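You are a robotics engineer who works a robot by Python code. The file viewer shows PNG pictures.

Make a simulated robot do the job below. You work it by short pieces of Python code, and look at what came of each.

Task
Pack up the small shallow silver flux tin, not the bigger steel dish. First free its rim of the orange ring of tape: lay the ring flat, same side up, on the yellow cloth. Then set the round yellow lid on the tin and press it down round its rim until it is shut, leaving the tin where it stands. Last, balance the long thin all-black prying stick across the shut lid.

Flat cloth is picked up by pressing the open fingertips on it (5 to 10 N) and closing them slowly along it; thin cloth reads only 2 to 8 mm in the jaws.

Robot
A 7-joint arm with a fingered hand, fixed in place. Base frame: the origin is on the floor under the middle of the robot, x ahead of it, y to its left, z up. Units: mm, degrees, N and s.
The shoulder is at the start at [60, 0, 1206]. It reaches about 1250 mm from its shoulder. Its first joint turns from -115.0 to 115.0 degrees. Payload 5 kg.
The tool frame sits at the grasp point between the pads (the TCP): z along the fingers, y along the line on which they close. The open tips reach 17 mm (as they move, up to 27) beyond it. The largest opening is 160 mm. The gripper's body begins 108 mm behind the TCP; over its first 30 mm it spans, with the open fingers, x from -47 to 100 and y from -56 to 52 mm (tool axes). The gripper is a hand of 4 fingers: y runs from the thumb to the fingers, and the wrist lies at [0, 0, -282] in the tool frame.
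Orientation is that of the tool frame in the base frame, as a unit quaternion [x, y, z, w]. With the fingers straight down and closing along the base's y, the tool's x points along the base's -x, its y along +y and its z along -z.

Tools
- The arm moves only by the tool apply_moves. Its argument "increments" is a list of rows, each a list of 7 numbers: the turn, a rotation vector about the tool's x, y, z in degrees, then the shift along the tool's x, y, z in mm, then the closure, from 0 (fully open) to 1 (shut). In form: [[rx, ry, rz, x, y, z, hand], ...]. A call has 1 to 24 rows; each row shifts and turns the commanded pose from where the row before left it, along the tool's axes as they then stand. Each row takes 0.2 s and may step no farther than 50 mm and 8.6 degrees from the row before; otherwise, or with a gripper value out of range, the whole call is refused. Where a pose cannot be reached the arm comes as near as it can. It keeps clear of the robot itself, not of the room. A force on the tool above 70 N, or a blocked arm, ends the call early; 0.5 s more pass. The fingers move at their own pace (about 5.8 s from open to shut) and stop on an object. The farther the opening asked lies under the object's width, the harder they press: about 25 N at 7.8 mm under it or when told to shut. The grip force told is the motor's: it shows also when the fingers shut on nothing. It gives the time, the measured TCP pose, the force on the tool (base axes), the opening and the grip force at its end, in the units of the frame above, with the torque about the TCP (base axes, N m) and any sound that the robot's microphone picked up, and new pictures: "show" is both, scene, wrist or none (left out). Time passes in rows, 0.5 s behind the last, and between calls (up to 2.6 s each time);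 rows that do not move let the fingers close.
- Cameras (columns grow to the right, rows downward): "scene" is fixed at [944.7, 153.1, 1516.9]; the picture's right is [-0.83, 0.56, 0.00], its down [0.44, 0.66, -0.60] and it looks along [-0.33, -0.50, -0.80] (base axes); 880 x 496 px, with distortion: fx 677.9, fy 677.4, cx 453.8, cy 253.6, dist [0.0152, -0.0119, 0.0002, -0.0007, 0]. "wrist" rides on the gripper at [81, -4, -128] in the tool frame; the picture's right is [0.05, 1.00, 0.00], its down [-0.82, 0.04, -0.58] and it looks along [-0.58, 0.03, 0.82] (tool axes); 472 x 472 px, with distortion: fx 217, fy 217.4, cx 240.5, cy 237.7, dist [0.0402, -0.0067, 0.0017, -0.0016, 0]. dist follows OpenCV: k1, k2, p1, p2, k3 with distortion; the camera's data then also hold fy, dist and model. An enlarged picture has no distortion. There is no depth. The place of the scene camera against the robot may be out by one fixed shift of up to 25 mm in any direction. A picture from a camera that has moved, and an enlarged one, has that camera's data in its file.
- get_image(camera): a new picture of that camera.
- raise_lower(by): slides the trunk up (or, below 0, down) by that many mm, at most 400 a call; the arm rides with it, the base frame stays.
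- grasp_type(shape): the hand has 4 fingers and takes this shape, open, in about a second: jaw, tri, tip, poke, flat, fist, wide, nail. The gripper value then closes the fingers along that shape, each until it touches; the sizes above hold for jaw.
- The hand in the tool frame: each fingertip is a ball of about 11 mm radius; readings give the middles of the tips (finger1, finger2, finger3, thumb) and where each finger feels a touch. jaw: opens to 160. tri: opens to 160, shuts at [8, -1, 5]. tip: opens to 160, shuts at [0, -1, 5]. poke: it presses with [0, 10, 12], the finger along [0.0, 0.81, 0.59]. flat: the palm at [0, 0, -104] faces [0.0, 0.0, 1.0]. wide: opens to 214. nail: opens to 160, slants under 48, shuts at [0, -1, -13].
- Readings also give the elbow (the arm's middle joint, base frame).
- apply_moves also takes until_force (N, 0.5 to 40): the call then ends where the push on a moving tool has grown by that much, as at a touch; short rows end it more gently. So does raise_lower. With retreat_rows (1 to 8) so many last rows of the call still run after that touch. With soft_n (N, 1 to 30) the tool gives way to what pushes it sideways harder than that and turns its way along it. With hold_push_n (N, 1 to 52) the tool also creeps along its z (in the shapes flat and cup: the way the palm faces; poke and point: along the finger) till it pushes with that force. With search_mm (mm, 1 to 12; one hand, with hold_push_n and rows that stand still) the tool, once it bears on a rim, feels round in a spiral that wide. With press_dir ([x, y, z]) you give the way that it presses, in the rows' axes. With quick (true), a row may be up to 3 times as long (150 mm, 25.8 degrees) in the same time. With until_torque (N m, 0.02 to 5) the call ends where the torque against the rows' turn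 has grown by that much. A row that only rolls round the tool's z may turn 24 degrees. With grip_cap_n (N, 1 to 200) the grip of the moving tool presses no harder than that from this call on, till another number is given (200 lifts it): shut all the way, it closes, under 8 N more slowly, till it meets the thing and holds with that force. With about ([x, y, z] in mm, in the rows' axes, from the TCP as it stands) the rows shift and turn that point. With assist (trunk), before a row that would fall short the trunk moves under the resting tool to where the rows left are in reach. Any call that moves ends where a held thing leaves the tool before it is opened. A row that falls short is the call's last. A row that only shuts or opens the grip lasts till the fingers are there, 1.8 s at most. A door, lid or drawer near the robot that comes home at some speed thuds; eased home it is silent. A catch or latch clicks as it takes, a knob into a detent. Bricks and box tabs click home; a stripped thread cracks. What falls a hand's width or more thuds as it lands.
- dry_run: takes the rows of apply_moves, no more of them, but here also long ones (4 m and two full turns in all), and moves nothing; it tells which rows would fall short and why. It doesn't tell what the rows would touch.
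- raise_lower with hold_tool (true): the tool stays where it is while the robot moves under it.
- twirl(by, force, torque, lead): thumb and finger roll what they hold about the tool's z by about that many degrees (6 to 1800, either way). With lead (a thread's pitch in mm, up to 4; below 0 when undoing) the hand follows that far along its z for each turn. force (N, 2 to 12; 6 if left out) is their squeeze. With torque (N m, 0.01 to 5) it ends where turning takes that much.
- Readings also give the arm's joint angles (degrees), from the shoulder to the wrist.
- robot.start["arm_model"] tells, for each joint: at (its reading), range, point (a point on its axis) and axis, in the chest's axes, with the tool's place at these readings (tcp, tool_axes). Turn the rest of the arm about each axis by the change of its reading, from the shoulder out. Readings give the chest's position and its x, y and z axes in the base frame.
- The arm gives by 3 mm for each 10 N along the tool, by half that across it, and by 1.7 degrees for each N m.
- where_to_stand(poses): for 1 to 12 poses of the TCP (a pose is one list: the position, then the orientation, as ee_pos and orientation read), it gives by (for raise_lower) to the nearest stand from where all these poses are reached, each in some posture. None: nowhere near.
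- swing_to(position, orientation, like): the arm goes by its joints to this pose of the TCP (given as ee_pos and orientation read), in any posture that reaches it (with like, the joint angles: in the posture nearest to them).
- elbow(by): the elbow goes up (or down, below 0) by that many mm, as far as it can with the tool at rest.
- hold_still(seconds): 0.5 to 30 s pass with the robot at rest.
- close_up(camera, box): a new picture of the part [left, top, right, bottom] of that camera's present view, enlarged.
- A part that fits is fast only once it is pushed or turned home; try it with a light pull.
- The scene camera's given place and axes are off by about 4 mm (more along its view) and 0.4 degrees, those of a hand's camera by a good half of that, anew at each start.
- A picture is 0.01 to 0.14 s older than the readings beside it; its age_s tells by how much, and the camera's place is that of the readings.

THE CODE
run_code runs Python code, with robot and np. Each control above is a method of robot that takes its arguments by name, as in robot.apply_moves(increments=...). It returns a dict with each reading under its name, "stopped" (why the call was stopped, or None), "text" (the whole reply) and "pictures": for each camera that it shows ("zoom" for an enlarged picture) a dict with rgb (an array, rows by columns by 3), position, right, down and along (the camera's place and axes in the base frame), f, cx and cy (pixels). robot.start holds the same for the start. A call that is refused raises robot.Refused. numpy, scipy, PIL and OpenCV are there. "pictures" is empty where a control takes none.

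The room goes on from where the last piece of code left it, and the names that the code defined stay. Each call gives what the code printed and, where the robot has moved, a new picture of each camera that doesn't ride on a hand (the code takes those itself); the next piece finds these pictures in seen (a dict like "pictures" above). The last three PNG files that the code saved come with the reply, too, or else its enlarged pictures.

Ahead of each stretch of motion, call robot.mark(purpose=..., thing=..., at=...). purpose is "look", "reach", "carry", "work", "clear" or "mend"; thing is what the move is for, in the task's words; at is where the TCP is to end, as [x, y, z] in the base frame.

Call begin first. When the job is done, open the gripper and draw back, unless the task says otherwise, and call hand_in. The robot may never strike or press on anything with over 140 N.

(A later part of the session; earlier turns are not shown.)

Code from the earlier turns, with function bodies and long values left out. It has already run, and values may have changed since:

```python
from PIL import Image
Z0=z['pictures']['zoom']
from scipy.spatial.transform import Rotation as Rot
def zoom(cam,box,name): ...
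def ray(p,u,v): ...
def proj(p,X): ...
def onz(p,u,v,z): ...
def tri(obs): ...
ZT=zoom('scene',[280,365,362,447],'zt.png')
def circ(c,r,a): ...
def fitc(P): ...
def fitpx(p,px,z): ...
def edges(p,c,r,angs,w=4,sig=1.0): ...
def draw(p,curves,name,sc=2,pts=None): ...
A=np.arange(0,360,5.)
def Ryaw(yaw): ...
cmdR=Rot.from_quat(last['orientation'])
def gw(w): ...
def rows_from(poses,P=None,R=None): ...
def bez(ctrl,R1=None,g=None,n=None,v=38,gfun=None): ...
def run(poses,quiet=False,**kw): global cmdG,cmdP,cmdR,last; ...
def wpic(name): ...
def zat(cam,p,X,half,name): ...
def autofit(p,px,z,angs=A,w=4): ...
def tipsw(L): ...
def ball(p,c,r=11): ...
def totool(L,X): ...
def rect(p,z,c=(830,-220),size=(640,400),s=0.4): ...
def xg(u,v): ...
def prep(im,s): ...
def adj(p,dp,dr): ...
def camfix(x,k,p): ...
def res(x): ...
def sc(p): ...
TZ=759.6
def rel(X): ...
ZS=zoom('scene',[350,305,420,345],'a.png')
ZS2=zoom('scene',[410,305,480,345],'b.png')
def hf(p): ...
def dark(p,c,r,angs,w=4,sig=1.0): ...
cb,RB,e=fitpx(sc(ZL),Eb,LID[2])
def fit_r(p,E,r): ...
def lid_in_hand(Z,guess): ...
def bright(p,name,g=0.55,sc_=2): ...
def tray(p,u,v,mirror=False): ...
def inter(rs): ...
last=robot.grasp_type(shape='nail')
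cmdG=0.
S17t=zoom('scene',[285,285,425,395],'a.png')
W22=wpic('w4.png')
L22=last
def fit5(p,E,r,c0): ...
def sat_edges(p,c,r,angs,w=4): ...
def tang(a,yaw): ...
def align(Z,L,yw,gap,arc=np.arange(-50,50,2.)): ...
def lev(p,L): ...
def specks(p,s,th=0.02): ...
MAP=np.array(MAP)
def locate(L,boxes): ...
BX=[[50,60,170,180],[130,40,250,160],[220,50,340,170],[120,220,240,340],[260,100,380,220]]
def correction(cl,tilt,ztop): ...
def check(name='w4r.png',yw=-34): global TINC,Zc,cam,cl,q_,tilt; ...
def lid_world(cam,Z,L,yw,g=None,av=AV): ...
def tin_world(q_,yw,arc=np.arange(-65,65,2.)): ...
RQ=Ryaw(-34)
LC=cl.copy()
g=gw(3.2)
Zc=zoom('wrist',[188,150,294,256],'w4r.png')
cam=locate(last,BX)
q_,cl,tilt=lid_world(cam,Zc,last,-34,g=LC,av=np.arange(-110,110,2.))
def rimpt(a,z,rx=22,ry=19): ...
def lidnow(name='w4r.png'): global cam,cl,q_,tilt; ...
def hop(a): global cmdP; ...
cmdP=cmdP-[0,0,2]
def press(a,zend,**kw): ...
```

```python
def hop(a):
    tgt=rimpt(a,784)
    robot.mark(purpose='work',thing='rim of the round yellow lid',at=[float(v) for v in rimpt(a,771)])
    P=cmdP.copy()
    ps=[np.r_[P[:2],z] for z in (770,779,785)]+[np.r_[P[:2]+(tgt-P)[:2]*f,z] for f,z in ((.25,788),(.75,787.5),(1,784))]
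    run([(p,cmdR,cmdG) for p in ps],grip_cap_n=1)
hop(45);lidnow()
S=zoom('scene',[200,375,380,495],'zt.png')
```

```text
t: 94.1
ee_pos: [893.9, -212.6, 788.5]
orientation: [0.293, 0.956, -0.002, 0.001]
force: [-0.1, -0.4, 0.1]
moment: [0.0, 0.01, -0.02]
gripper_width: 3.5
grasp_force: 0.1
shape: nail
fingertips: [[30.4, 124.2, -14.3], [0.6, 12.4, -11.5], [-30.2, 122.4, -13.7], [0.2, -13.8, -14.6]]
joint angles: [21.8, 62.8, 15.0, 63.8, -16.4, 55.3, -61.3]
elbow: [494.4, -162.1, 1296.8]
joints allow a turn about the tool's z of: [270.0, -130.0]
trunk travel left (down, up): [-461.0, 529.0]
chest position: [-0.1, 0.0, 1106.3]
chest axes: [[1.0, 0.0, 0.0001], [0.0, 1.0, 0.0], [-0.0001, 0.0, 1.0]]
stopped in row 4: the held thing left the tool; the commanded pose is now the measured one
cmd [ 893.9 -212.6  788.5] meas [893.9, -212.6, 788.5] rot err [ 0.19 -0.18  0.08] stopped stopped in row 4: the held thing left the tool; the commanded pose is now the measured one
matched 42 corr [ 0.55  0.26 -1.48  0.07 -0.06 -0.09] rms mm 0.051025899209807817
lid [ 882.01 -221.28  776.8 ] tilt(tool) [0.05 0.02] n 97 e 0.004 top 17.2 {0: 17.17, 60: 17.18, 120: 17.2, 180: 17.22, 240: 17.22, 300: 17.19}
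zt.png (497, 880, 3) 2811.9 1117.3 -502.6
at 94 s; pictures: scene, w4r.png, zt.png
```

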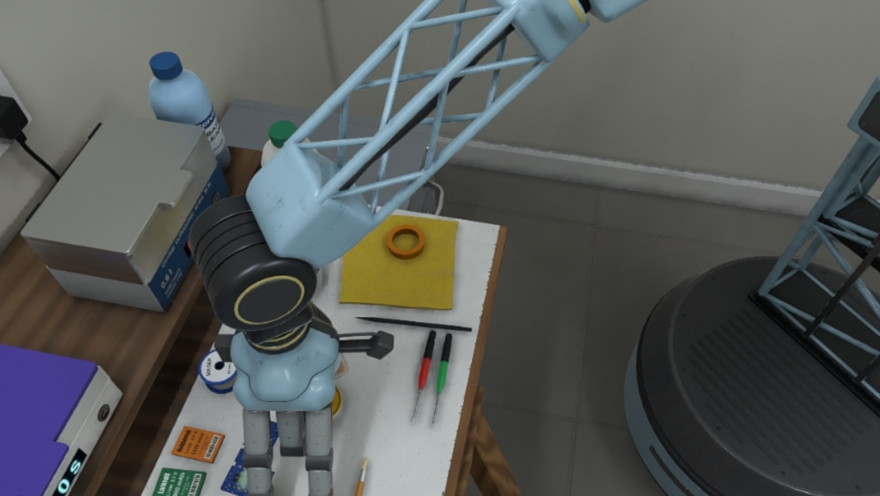

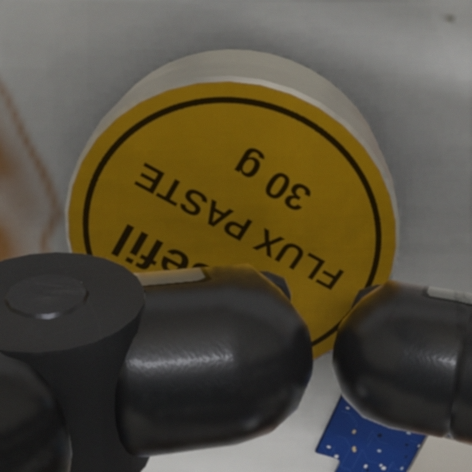

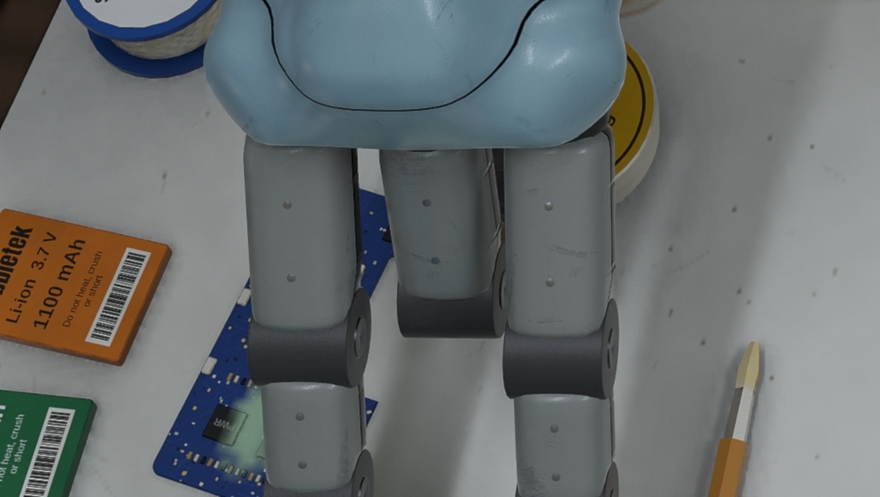

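```python
def go_press(a,yaw,zend=762.5):
    tgt=rimpt(a,781)
    robot.mark(purpose='work',thing='rim of the round yellow lid',at=[float(v) for v in rimpt(a,771)])
    ps=bez([tgt+[0,0,7],tgt],Ryaw(yaw),n=5)
    ps+=[(np.r_[tgt[:2],z],Ryaw(yaw),cmdG) for z in np.r_[777.5,np.arange(774.5,zend,-2.5),zend,zend,zend]]
    run(ps,grip_cap_n=1)
def rise():
    P=cmdP.copy();run([(np.r_[P[:2],z],cmdR,cmdG) for z in (769,778,785)],grip_cap_n=1,quiet=True)
go_press(20,-44);lidnow()
S=zoom('scene',[230,375,410,495],'zt.png')
```

```text
t: 97.4
ee_pos: [868.2, -204.3, 774.2]
orientation: [0.376, 0.927, -0.002, 0.005]
force: [-6.6, 1.4, 26.6]
mean force: [-6.08, 0.92, 27.41]
moment: [-0.11, 0.04, -0.04]
gripper_width: 4.8
grasp_force: 0.1
shape: nail
fingertips: [[30.2, 124.8, -14.8], [0.6, 12.4, -11.5], [-30.5, 121.9, -12.0], [0.0, -13.9, -14.9]]
touch: [-, [-1.5, 10.6, -2.4], -, [0.1, -14.3, -2.2]]
joint angles: [20.8, 60.6, 12.3, 70.3, -14.4, 50.2, -51.4]
elbow: [487.2, -152.9, 1315.6]
joints allow a turn about the tool's z of: [260.0, -140.0]
trunk travel left (down, up): [-461.0, 529.0]
chest position: [-1.4, 0.2, 1106.9]
chest axes: [[1.0, 0.0, 0.0017], [0.0, 1.0, -0.0004], [-0.0017, 0.0004, 1.0]]
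cmd [ 868.25 -204.95  762.5 ] meas [868.2, -204.3, 774.2] rot err [-0.   -0.62  0.16] stopped None
matched 32 corr [ 1.06  0.19 -0.68  0.02 -0.12 -0.14] rms mm 0.04738068736643333
lid [ 882.54 -221.35  776.66] tilt(tool) [0.8  0.02] n 76 e 0.005 top 17.06 {0: 16.7, 60: 16.87, 120: 17.23, 180: 17.42, 240: 17.25, 300: 16.89}
zt.png (497, 880, 3) 2811.9 993.4 -502.6
at 97 s; pictures: scene, w4r.png, zt.png
```

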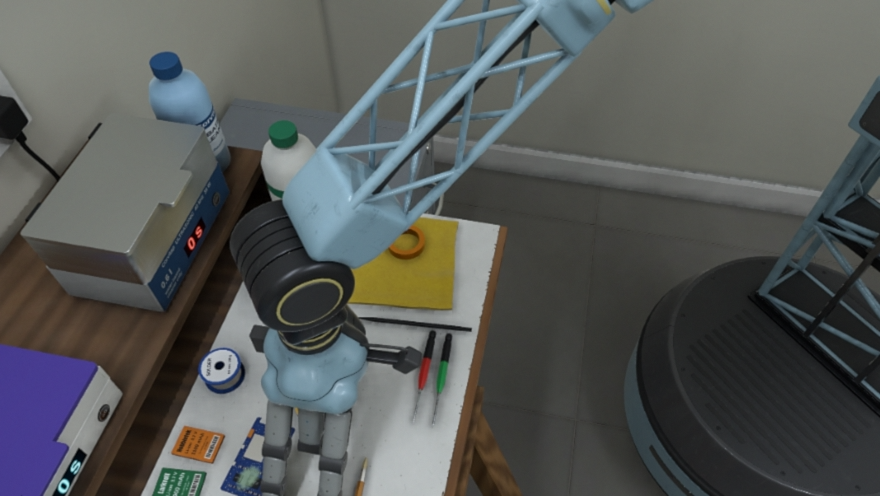

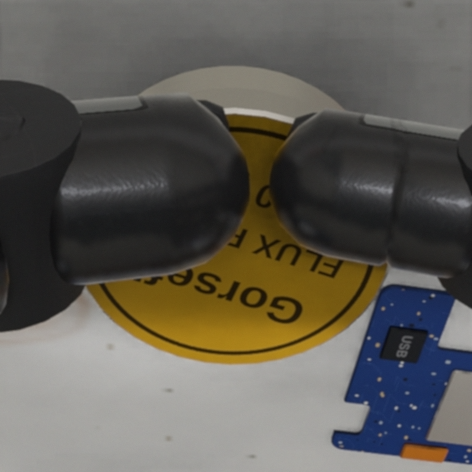

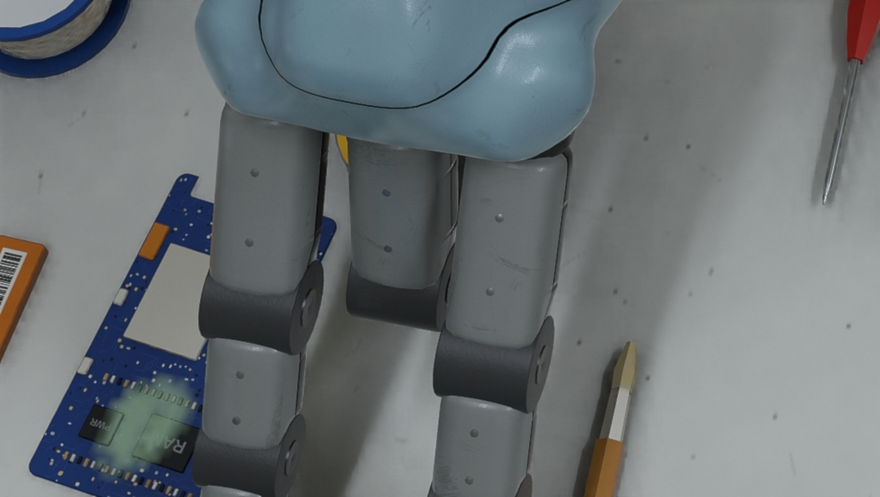

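```python
LC=np.array([882.3,-221.35,776.8])
tgt=rimpt(272,781,ry=16);Rn=Ryaw(-38);P=cmdP.copy();R_=cmdR
robot.mark(purpose='work',thing='rim of the round yellow lid',at=[float(tgt[0]),float(tgt[1]),773])
ps=[(np.r_[P[:2],z],cmdR,cmdG) for z in (769,777,783)]
rv=(R_.inv()*Rn).as_rotvec()
ps+=[(np.r_[P[:2]+(tgt-P)[:2]*f,z],R_*Rot.from_rotvec(rv*f),cmdG) for f,z in ((.15,786),(.5,787),(.85,785.5),(1,782))]
ps+=[(np.r_[tgt[:2],z],Rn,cmdG) for z in (778,775,772.5,770,767.5,765,763.5,763.5,763.5)]
run(ps,grip_cap_n=1);lidnow()
```

```text
t: 101.1
ee_pos: [873.3, -234.4, 773.2]
orientation: [0.326, 0.945, 0.0, 0.004]
force: [-0.9, 1.0, 18.5]
mean force: [-0.68, 0.97, 19.8]
moment: [0.12, -0.03, 0.0]
gripper_width: 3.1
grasp_force: 0.0
shape: nail
fingertips: [[30.2, 124.8, -14.8], [-0.2, 10.9, -12.7], [-30.5, 121.9, -12.0], [-0.2, -14.2, -14.7]]
touch: [-, [-0.5, 9.9, -2.9], -, [2.2, -6.8, -3.4]]
joint angles: [23.4, 62.0, 13.8, 67.4, -15.6, 51.9, -59.1]
elbow: [488.9, -175.3, 1305.5]
joints allow a turn about the tool's z of: [270.0, -130.0]
trunk travel left (down, up): [-461.0, 529.0]
chest position: [-1.0, -1.0, 1106.1]
chest axes: [[1.0, -0.0001, 0.0011], [0.0001, 1.0, -0.0003], [-0.0011, 0.0003, 1.0]]
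cmd [ 872.44 -234.59  763.5 ] meas [873.3, -234.4, 773.2] rot err [-0.15 -0.43  0.07] stopped None
matched 34 corr [ 0.07 -2.07  0.4   0.07 -0.47 -0.28] rms mm 0.15560155273784215
lid [ 826.14 -201.72  909.74] tilt(tool) [ 0.13 -0.58] n 27 e 0.002 top 150.14 {0: 150.09, 60: 150.34, 120: 150.4, 180: 150.2, 240: 149.95, 300: 149.89}
at 104 s; pictures: scene, w4r.png
```

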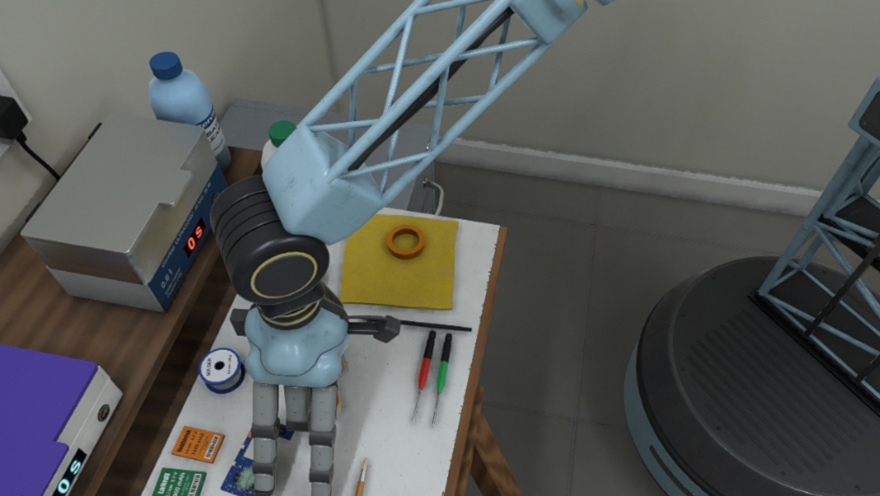

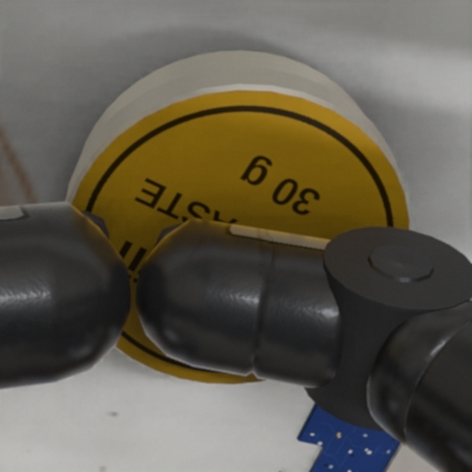

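```python
cl=LC.copy()
SD=zoom('scene',[395,355,475,435],'a.png')
s0=sc(Z0)
rn,rt=onz(s0,691,295,TZ+4.5),onz(s0,666,411,TZ+3);gn,gt=onz(s0,751,307,TZ+4.5),onz(s0,731,424,TZ+3)
print(rel(rn),rel(rt),rel(gn),rel(gt))
# triangulate with wrist view 22
w22=adj(lev(W22,L22),np.array(L22['ee_pos'])+[0,-.5,2.3],np.zeros(3))
for a,b in [((691,295),(681/2,230/2)),((666,411),(764/2,297/2)),((751,307),(737/2,156/2)),((731,424),(830/2,232/2))]:
    X,e=tri([(s0,*a),(w22,*b)]);print(rel(X),np.round(e,2))
st=onz(sc(ZS),68,155,TZ+2.7);se=onz(sc(ZS2),773,307,TZ+2.7);ax=(se-st)/np.linalg.norm(se-st);print(st,se,np.linalg.norm(se-st))
YS=np.degrees(np.arctan2(ax[1],ax[0]))-180;RS=Ryaw(YS);print(YS)
PC=st+78*ax
for n,X in dict(rn=rn,rt=rt,gn=gn,gt=gt,tin=LC,cloth1=onz(sc(ZS2),20,50,TZ),cloth2=onz(sc(ZS2),160,53,TZ),cloth3=onz(sc(ZS2),250,63,TZ)).items(): print(n,RS.inv().apply(X-PC))
```

```text
a.png (497, 880, 3) 4217.8 556.6 -631.1
[102.86  37.82   4.5 ] [105.99  81.57   3.  ] [124.95  37.13   4.5 ] [129.17  80.69   3.  ]
[103.56  39.38   8.02] [0.13 0.13]
[106.47  82.2    4.73] [0.21 0.21]
[125.69  38.31   7.49] [0.39 0.39]
[130.17  81.57   5.91] [0.68 0.68]
[ 789.75 -306.59  762.3 ] [ 675.24 -208.78  762.3 ] 150.6019665876072
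-40.504946275914136
rn [20.72 89.34 -1.8 ]
rt [ 18.42 133.15  -0.3 ]
gn [42.73 91.39 -1.8 ]
gt [ 41.54 135.13  -0.3 ]
tin [-93.01 124.93 -14.5 ]
cloth1 [ -8.91 -22.98   2.7 ]
cloth2 [  5.68 -24.38   2.7 ]
cloth3 [ 15.2  -24.29   2.7 ]
at 104 s; pictures: a.png
```

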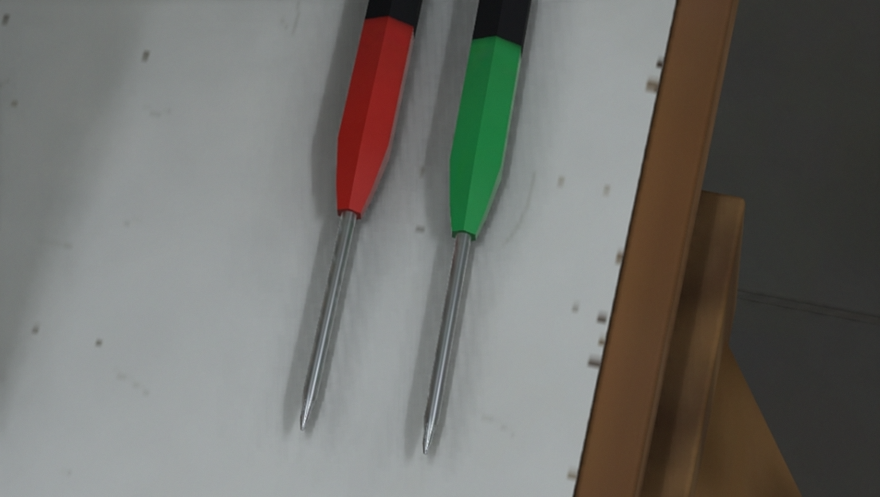

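```python
RS1=RS*Rot.from_euler('x',-1.0,degrees=True)
tgt=PC+RS.apply([1.2,3.0,0]);tgt[2]=773
robot.mark(purpose='reach',thing='black prying stick',at=[float(tgt[0]),float(tgt[1]),759])
P=cmdP.copy();g0=cmdG
ps=[(np.r_[P[:2],z],cmdR,g0) for z in (769,778)]
cmdP=np.r_[P[:2],778.]
b=bez([cmdP+[0,0,35],cmdP+[0,0,35]+(tgt-cmdP)*[.3,.3,0],tgt+[0,0,45],tgt],RS1,gw(13),n=11)
cmdP=P
ps+=b[1:]
for p,r,g in ps: print(rel(p),rel(p+r.apply([-30,124,-4])))
run(ps,grip_cap_n=5)
W30=wpic('w4.png');L30=last
S30=zoom('scene',[280,365,362,447],'zt.png')
S30b=zoom('scene',[380,300,500,440],'a.png')
```

```text
[-8.73 70.98  9.4 ] [-17.63 198.24  13.4 ]
[-8.73 70.98 18.4 ] [-17.63 198.24  22.4 ]
[-6.86 68.31 31.64] [-16.21 195.54  35.82]
[ 0.11 58.36 42.02] [ -9.76 185.54  46.4 ]
[11.53 42.05 47.88] [  1.   169.17  52.51]
[25.1  22.68 49.94] [ 13.81 149.73  54.87]
[39.28  2.44 48.91] [ 27.2  129.39  54.15]
[ 52.69 -16.71  44.79] [ 39.85 110.17  50.32]
[ 63.78 -32.54  37.2 ] [50.27 94.25 42.99]
[ 70.64 -42.33  26.47] [56.61 84.4  32.46]
[ 72.69 -45.25  16.91] [58.33 81.43 23.03]
[ 72.82 -45.45  13.4 ] [58.36 81.22 19.56]
t: 106.9
ee_pos: [731.2, -253.0, 772.6]
orientation: [0.345, 0.938, 0.005, 0.003]
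force: [0.0, -0.2, -0.4]
moment: [-0.01, -0.01, -0.02]
gripper_width: 14.2
grasp_force: 0.1
shape: nail
fingertips: [[30.2, 124.8, -14.8], [0.2, 17.9, -10.9], [-30.5, 121.9, -12.0], [0.2, -18.5, -14.5]]
joint angles: [29.9, 50.1, 12.8, 94.2, -15.4, 37.0, -58.8]
elbow: [417.8, -197.4, 1393.7]
joints allow a turn about the tool's z of: [290.0, -140.0]
trunk travel left (down, up): [-461.0, 529.0]
chest position: [0.8, 0.7, 1105.9]
chest axes: [[1.0, 0.0, -0.0002], [0.0, 1.0, 0.0], [0.0002, 0.0, 1.0]]
cmd [ 731.48 -252.87  773.  ] meas [731.2, -253.0, 772.6] rot err [ 0.34 -0.12 -0.12] stopped None
zt.png (497, 880, 3) 4116.2 1244.7 -675.8
a.png (497, 880, 3) 2410.2 488.8 -165.0
at 107 s; pictures: scene, w4.png, zt.png, a.png
```

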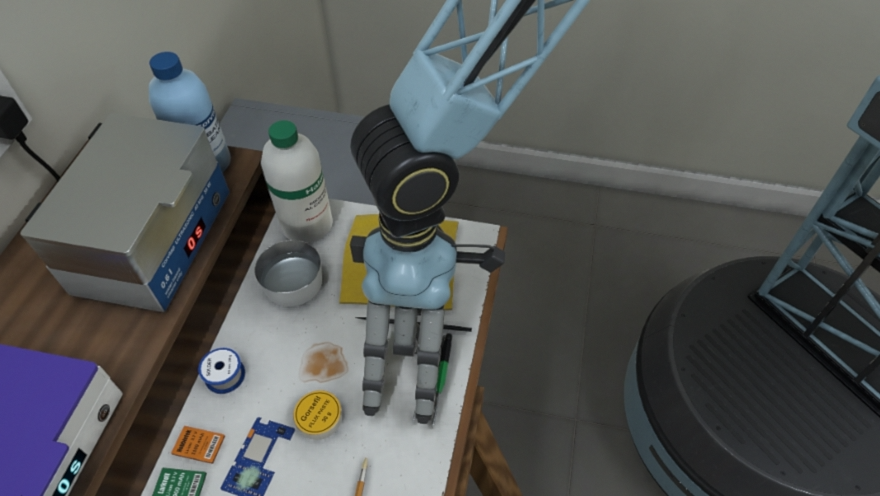

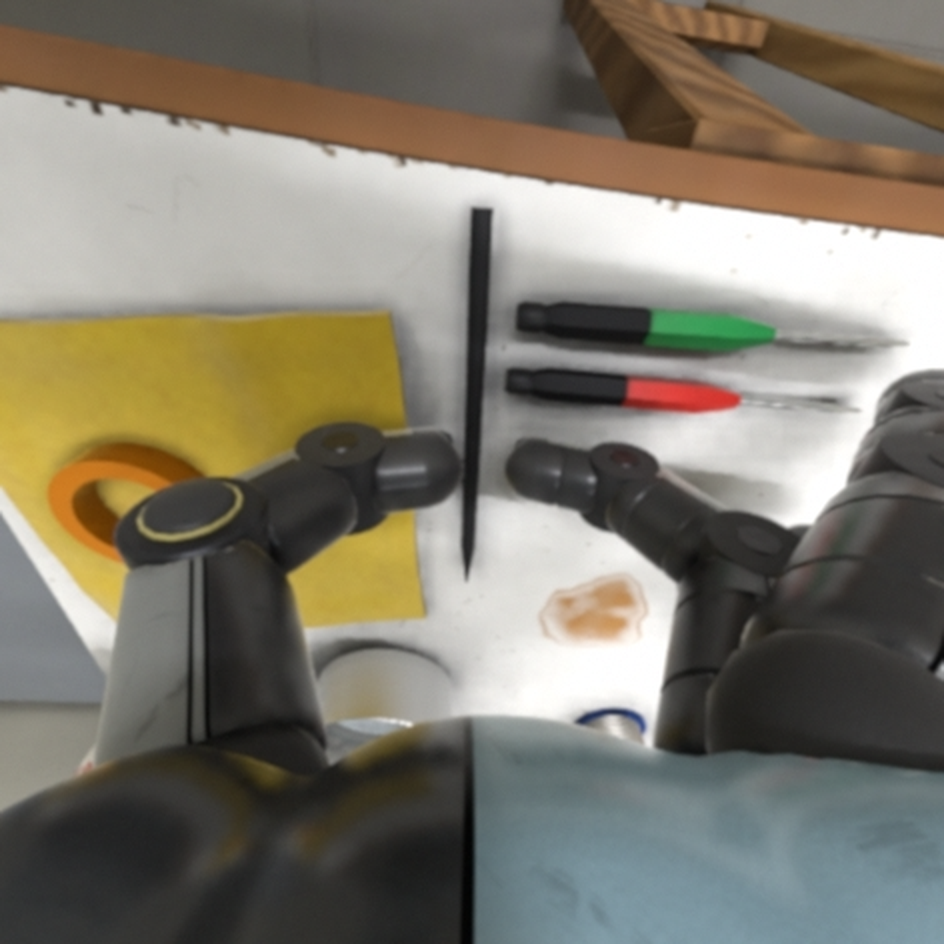

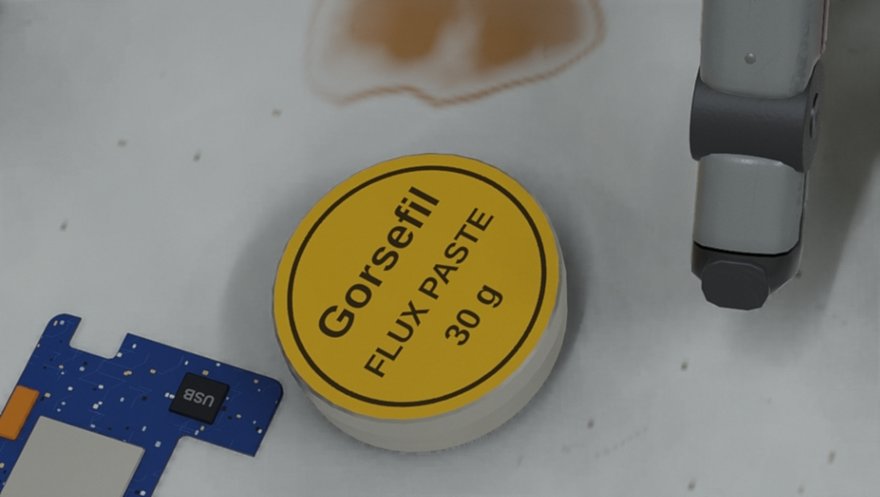

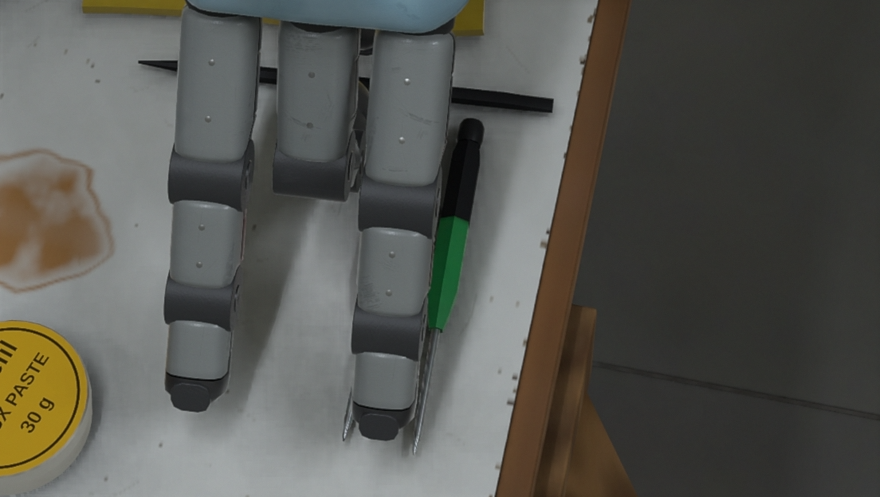

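```python
def scene_lid(S,px,angs=np.arange(0,360,2.)):
    s_=sc(S);g,r,e=fitpx(s_,px,776.8)
    for w in (5,3):
        E=dark(s_,g,RB,angs,w);g,r,e=fitpx(s_,E,776.8)
    print('lid at 17.2:',g,r,e,'free fit',fit5(s_,E,RB,g));return g
LC2=scene_lid(S30,[(290,300),(430,167),(545,275),(405,405)])
print('from start',LC2[:2]-fitpx(sc(ZT),[(355,377),(395,400),(440,407),(490,398),(540,368),(575,325),(590,270)],TZ)[0][:2],'from last',LC2-LC)
s_=sc(S30);an=np.arange(20,150,2.)
E=edges(s_,np.r_[LC2[:2],TZ],26.1,an,4);print('base',fitpx(s_,E,TZ))
draw(s_,[circ(np.r_[LC2[:2],TZ],26.1,A),circ(LC2-[0,0,7.3],27.1,A)],'a.png')
print('text direction now', np.degrees(np.arctan2(*(onz(s_,490,215,776.8)-onz(s_,378,376,776.8))[1::-1])))
W30z=zoom('wrist',[198,185,284,271],'b.png');bright(W30z,'b.png')
```

```text
lid at 17.2: [ 889.29 -210.7   776.8 ] 23.78276742594791 0.020930273372746545 free fit (array([ 889.29, -210.68,  776.86]), array([-0.27,  0.  ]), np.float64(0.004966895029246743))
from start [7.79 5.44] from last [ 6.99 10.65  0.  ]
base (array([ 889.31, -210.83,  759.6 ]), np.float64(26.09414734425394), np.float64(0.02519376698326031))
text direction now -151.84408444715098
b.png (472, 472, 3) 1192.8 233.1 289.0
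at 107 s; pictures: a.png, b.png
```

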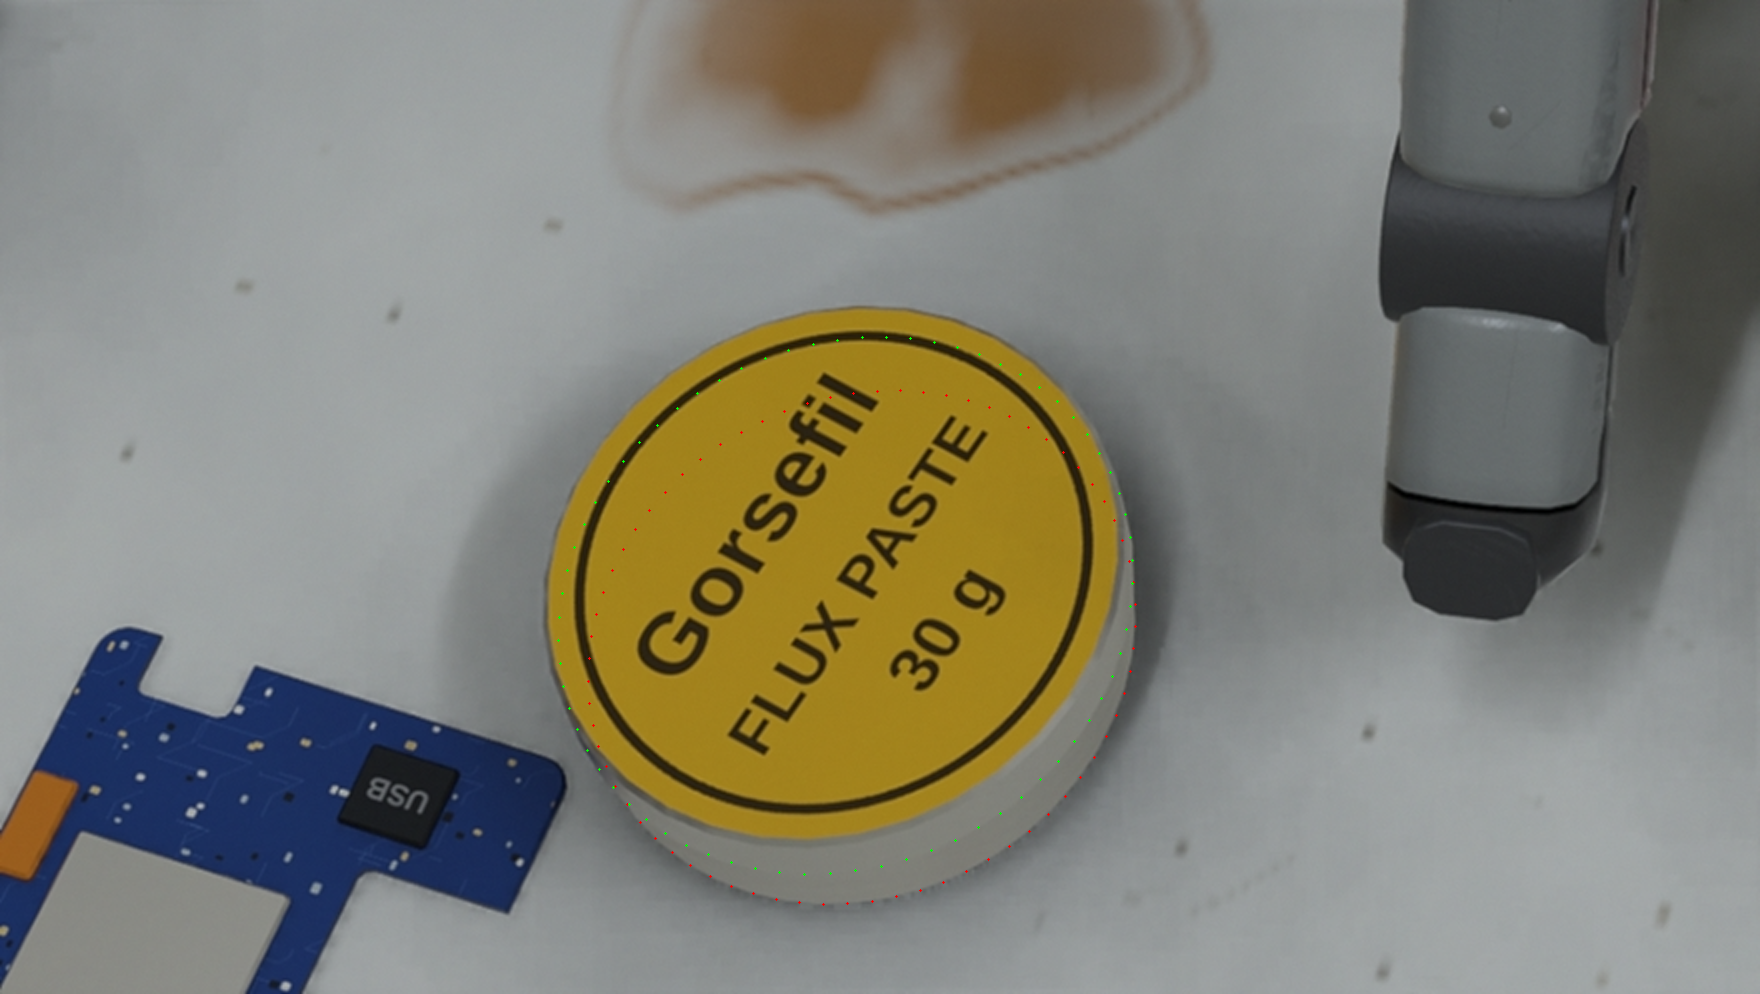

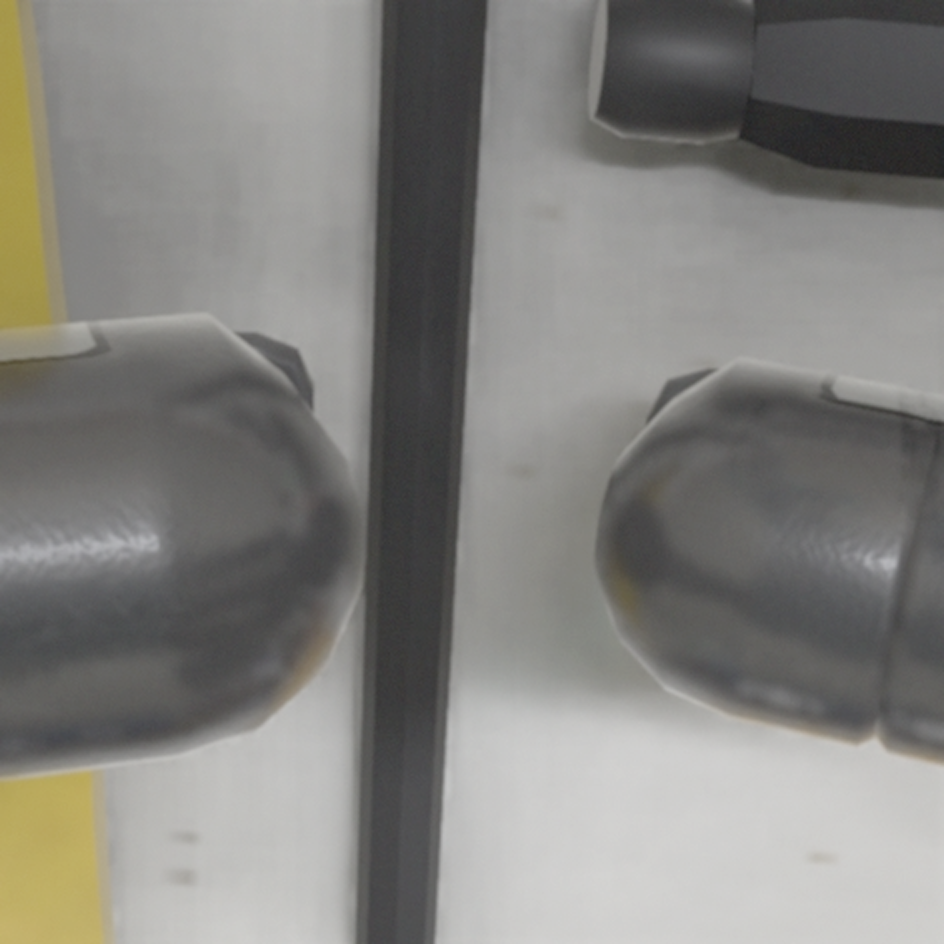

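```python
LC=LC2.copy();cl=LC.copy()
M_=list(MAP)
for p in (ZS,ZS2,SD,S17t):
    for u,v in specks(p,2.0*p['f']/4116):
        X=onz(sc(p),u,v,TZ)
        if not any(np.linalg.norm(X-m)<1 for m in M_): M_.append(X)
MAP=np.array(M_)
BXS=[[250,250,370,370],[180,110,300,230],[290,110,410,230],[320,180,440,300],[170,240,290,360]]
cam=locate(L30,BXS)
q_=cam(W30z);tcp=q_['position']-lev(W30z,L30)['position']-[0,0,2.8];print('tcp by vision',tcp,'stick centre in tool',RS.inv().apply(PC-tcp))
for u,v in [(383,0),(487,0),(357,940),(436,940),(50,200),(105,900)]: print((u,v),RS.inv().apply(onz(q_,u/2,v/2,TZ+2.7)-tcp))
for u,v in [(313,400),(648,420)]: print('nail',RS.inv().apply(onz(q_,u/2,v/2,tcp[2]+1.8)-tcp))
qq=cam(W30)
for a,b in [((691,295),(740,400)),((666,411),(859,409)),((751,307),(775,337)),((731,424),(907,342))]:
    X,e=tri([(s0,*a),(qq,b[0]/2-.25,b[1]/2-.25)]);print(RS.inv().apply(X-tcp),X[2]-TZ,np.round(e,2))
print('finger1 by scene',RS.inv().apply(onz(sc(S30b),383,408,tcp[2]+14+1.4)-tcp))
```

```text
matched 30 corr [ 0.63  1.03 -1.46 -0.04  0.01 -0.36] rms mm 0.11877117673233528
tcp by vision [ 731.83 -251.97  771.14] stick centre in tool [-1.52 -3.92  8.84]
(383, 0) [24.9  -6.94  8.84]
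(487, 0) [25.18 -0.58  8.84]
(357, 940) [-54.06  -6.87   8.84]
(436, 940) [-53.81  -0.54   8.84]
(50, 200) [ 10.5  -27.98   8.84]
(105, 900) [-50.5  -26.88   8.84]
nail [  2.64 -10.52  -1.8 ]
nail [ 2.07 10.68 -1.8 ]
[19.55 86.37  5.15] 6.392941285282177 [0.15 0.15]
[ 17.01 129.74   7.25] 4.289436762967966 [0.04 0.04]
[41.26 88.48  4.82] 6.72138322825117 [0.13 0.13]
[ 40.18 131.74   7.3 ] 4.242384974196284 [0.06 0.06]
finger1 by scene [ 29.86 126.96 -15.4 ]
at 107 s; pictures: 288_zoom.png, 289_zoom.png, 290_zoom.png
```

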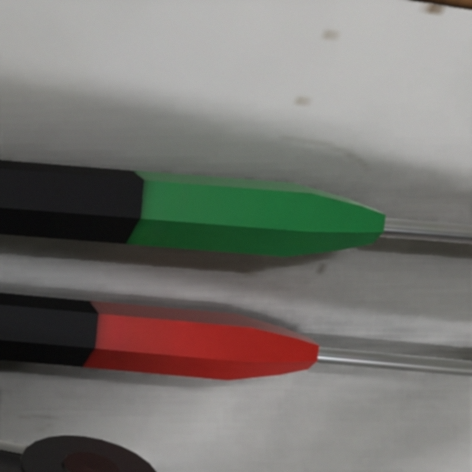

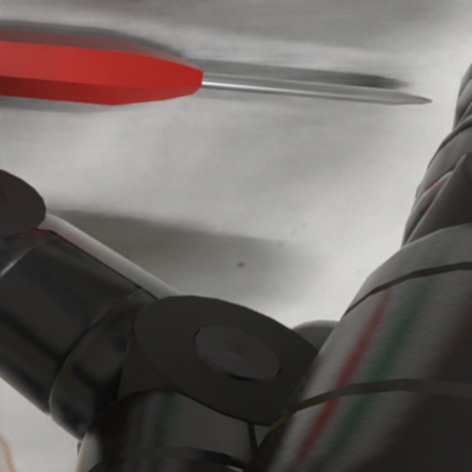

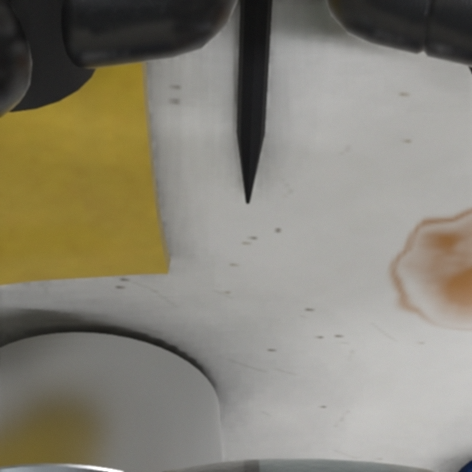

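```python
tgt=cmdP+RS.apply([-0.6,-0.8,0])-[0,0,7]
robot.mark(purpose='reach',thing='black prying stick',at=[float(tgt[0]),float(tgt[1]),758.5])
run(bez([tgt],n=3)+[(tgt-[0,0,1.0*k],cmdR,cmdG) for k in range(1,14)],until_force=4)
W31=wpic('w4.png');L31=last
S31b=zoom('scene',[380,300,500,440],'a.png')
W31z=zoom('wrist',[198,185,284,271],'b.png');bright(W31z,'b.png')
cam=locate(L31,BXS)
q_=cam(W31z);tcp=q_['position']-lev(W31z,L31)['position']-[0,0,2.8];print('tcp by vision',tcp,'stick centre in tool',RS.inv().apply(PC-tcp))
```

```text
t: 109.9
ee_pos: [732.3, -252.3, 759.9]
orientation: [0.345, 0.938, 0.004, 0.003]
force: [-1.0, 0.5, 1.4]
moment: [0.01, 0.04, -0.06]
gripper_width: 14.3
grasp_force: 0.2
shape: nail
fingertips: [[30.2, 124.8, -14.8], [0.2, 17.9, -10.9], [-30.5, 121.9, -12.0], [0.2, -18.5, -14.5]]
joint angles: [29.6, 51.2, 12.4, 94.0, -15.6, 36.1, -58.6]
elbow: [423.3, -198.4, 1384.8]
joints allow a turn about the tool's z of: [290.0, -140.0]
trunk travel left (down, up): [-461.0, 529.0]
chest position: [0.6, 0.8, 1105.9]
chest axes: [[1.0, 0.0, 0.0], [0.0, 1.0, 0.0], [0.0, 0.0, 1.0]]
stopped in row 12: the force on the tool changed by as much as was asked; the commanded pose now lies on the row's line, as far along as the tool got
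cmd [ 732.3 -252.3  759.9] meas [732.3, -252.3, 759.9] rot err [ 0.45 -0.16 -0.12] stopped stopped in row 12: the force on the tool changed by as much as was asked; the commanded pose now lies on the row's line, as far along as the tool got
a.png (497, 880, 3) 2410.2 488.8 -165.0
b.png (472, 472, 3) 1192.8 233.1 289.0
matched 26 corr [-0.81 -0.32 -1.02 -0.05 -0.02 -0.38] rms mm 0.09371528113640361
tcp by vision [ 731.49 -252.62  758.88] stick centre in tool [-1.35 -3.2  -3.42]
at 110 s; pictures: scene, w4.png, a.png, b.png
```

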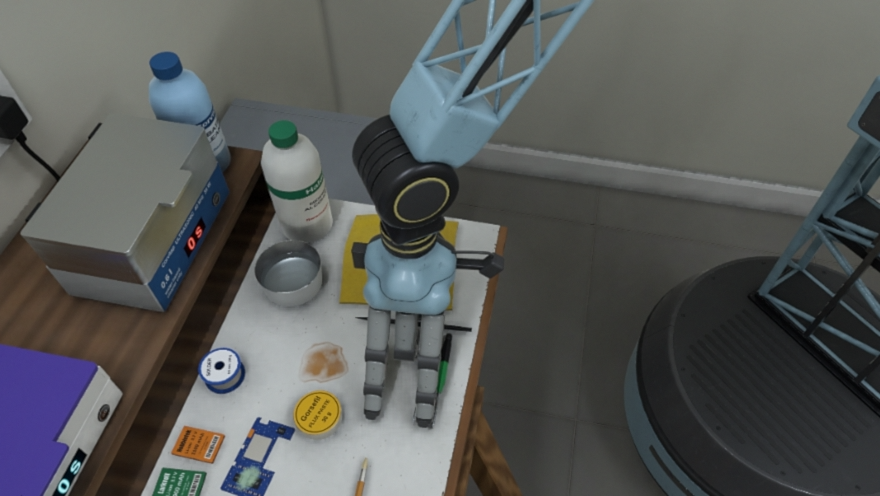

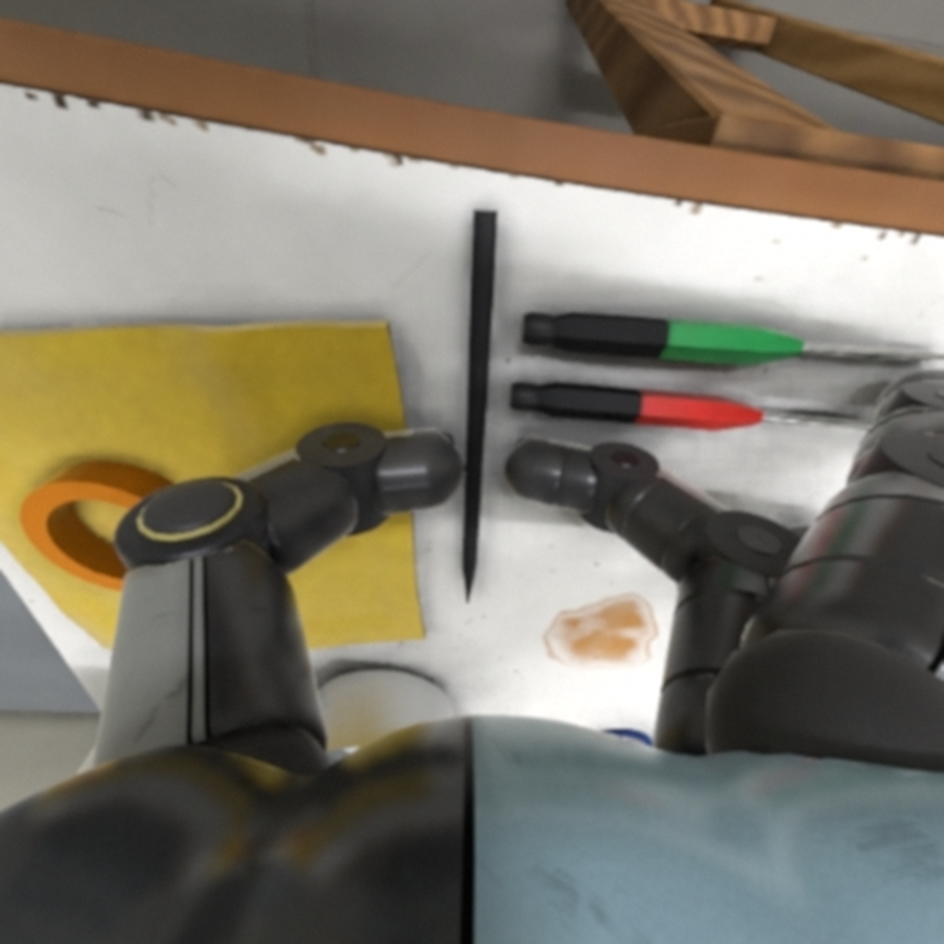

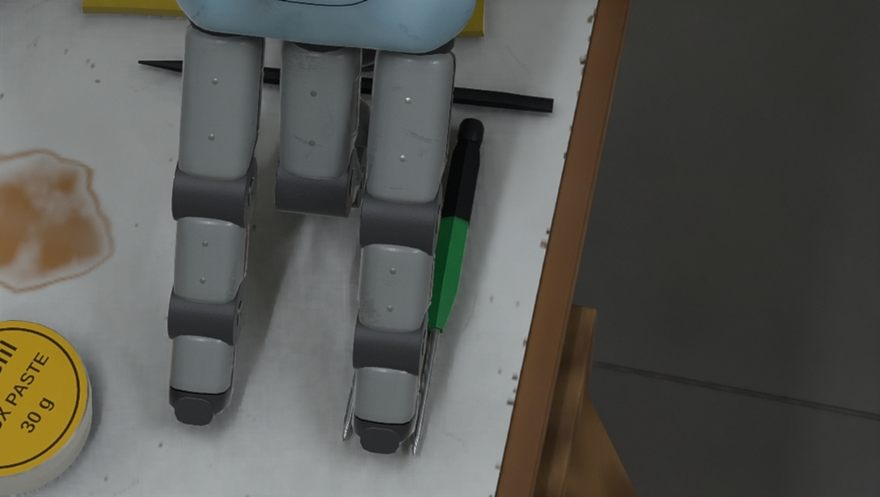

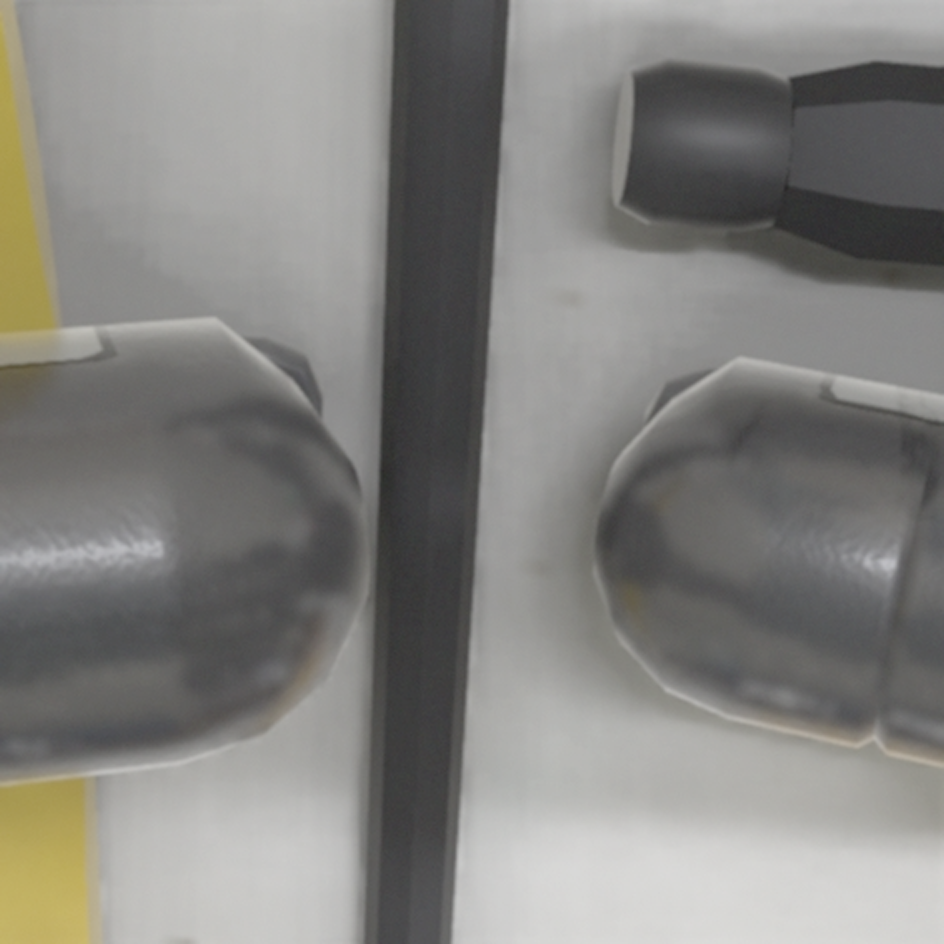

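```python
robot.mark(purpose='reach',thing='black prying stick',at=[float(v) for v in cmdP-[0,0,1.3]])
run([(cmdP-[0,0,0.65*min(k,2)],cmdR,1.0) for k in range(1,8)],grip_cap_n=4)
W32=wpic('w4.png');L32=last
S32b=zoom('scene',[380,300,500,440],'a.png')
W32z=zoom('wrist',[198,185,284,271],'b.png');bright(W32z,'b.png')
```

```text
t: 112.2
ee_pos: [732.4, -252.6, 759.5]
orientation: [0.346, 0.938, 0.014, 0.008]
force: [0.5, 2.1, 5.8]
mean force: [1.19, 1.86, 5.88]
moment: [0.48, -0.41, 0.04]
gripper_width: 0.0
grasp_force: 4.2
shape: nail
fingertips: [[30.3, 112.0, -4.5], [-0.2, 7.4, -12.3], [-30.3, 112.0, -6.1], [-0.4, -14.4, -14.1]]
touch: [[30.0, 110.9, 4.0], [0.1, 0.5, -4.2], [-29.5, 110.6, 4.3], [0.0, -5.7, -3.7]]
joint angles: [30.6, 51.2, 13.3, 94.2, -15.1, 35.5, -59.4]
elbow: [420.4, -202.4, 1386.5]
joints allow a turn about the tool's z of: [290.0, -140.0]
trunk travel left (down, up): [-461.0, 529.0]
chest position: [0.5, 0.9, 1105.9]
chest axes: [[1.0, 0.0001, 0.0002], [-0.0001, 1.0, -0.0001], [-0.0002, 0.0001, 1.0]]
cmd [ 732.3 -252.3  758.6] meas [732.4, -252.6, 759.5] rot err [-0.82 -0.3  -0.01] stopped None
a.png (497, 880, 3) 2410.2 488.8 -165.0
b.png (472, 472, 3) 1192.8 233.1 289.0
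at 112 s; pictures: scene, w4.png, a.png, b.png
```

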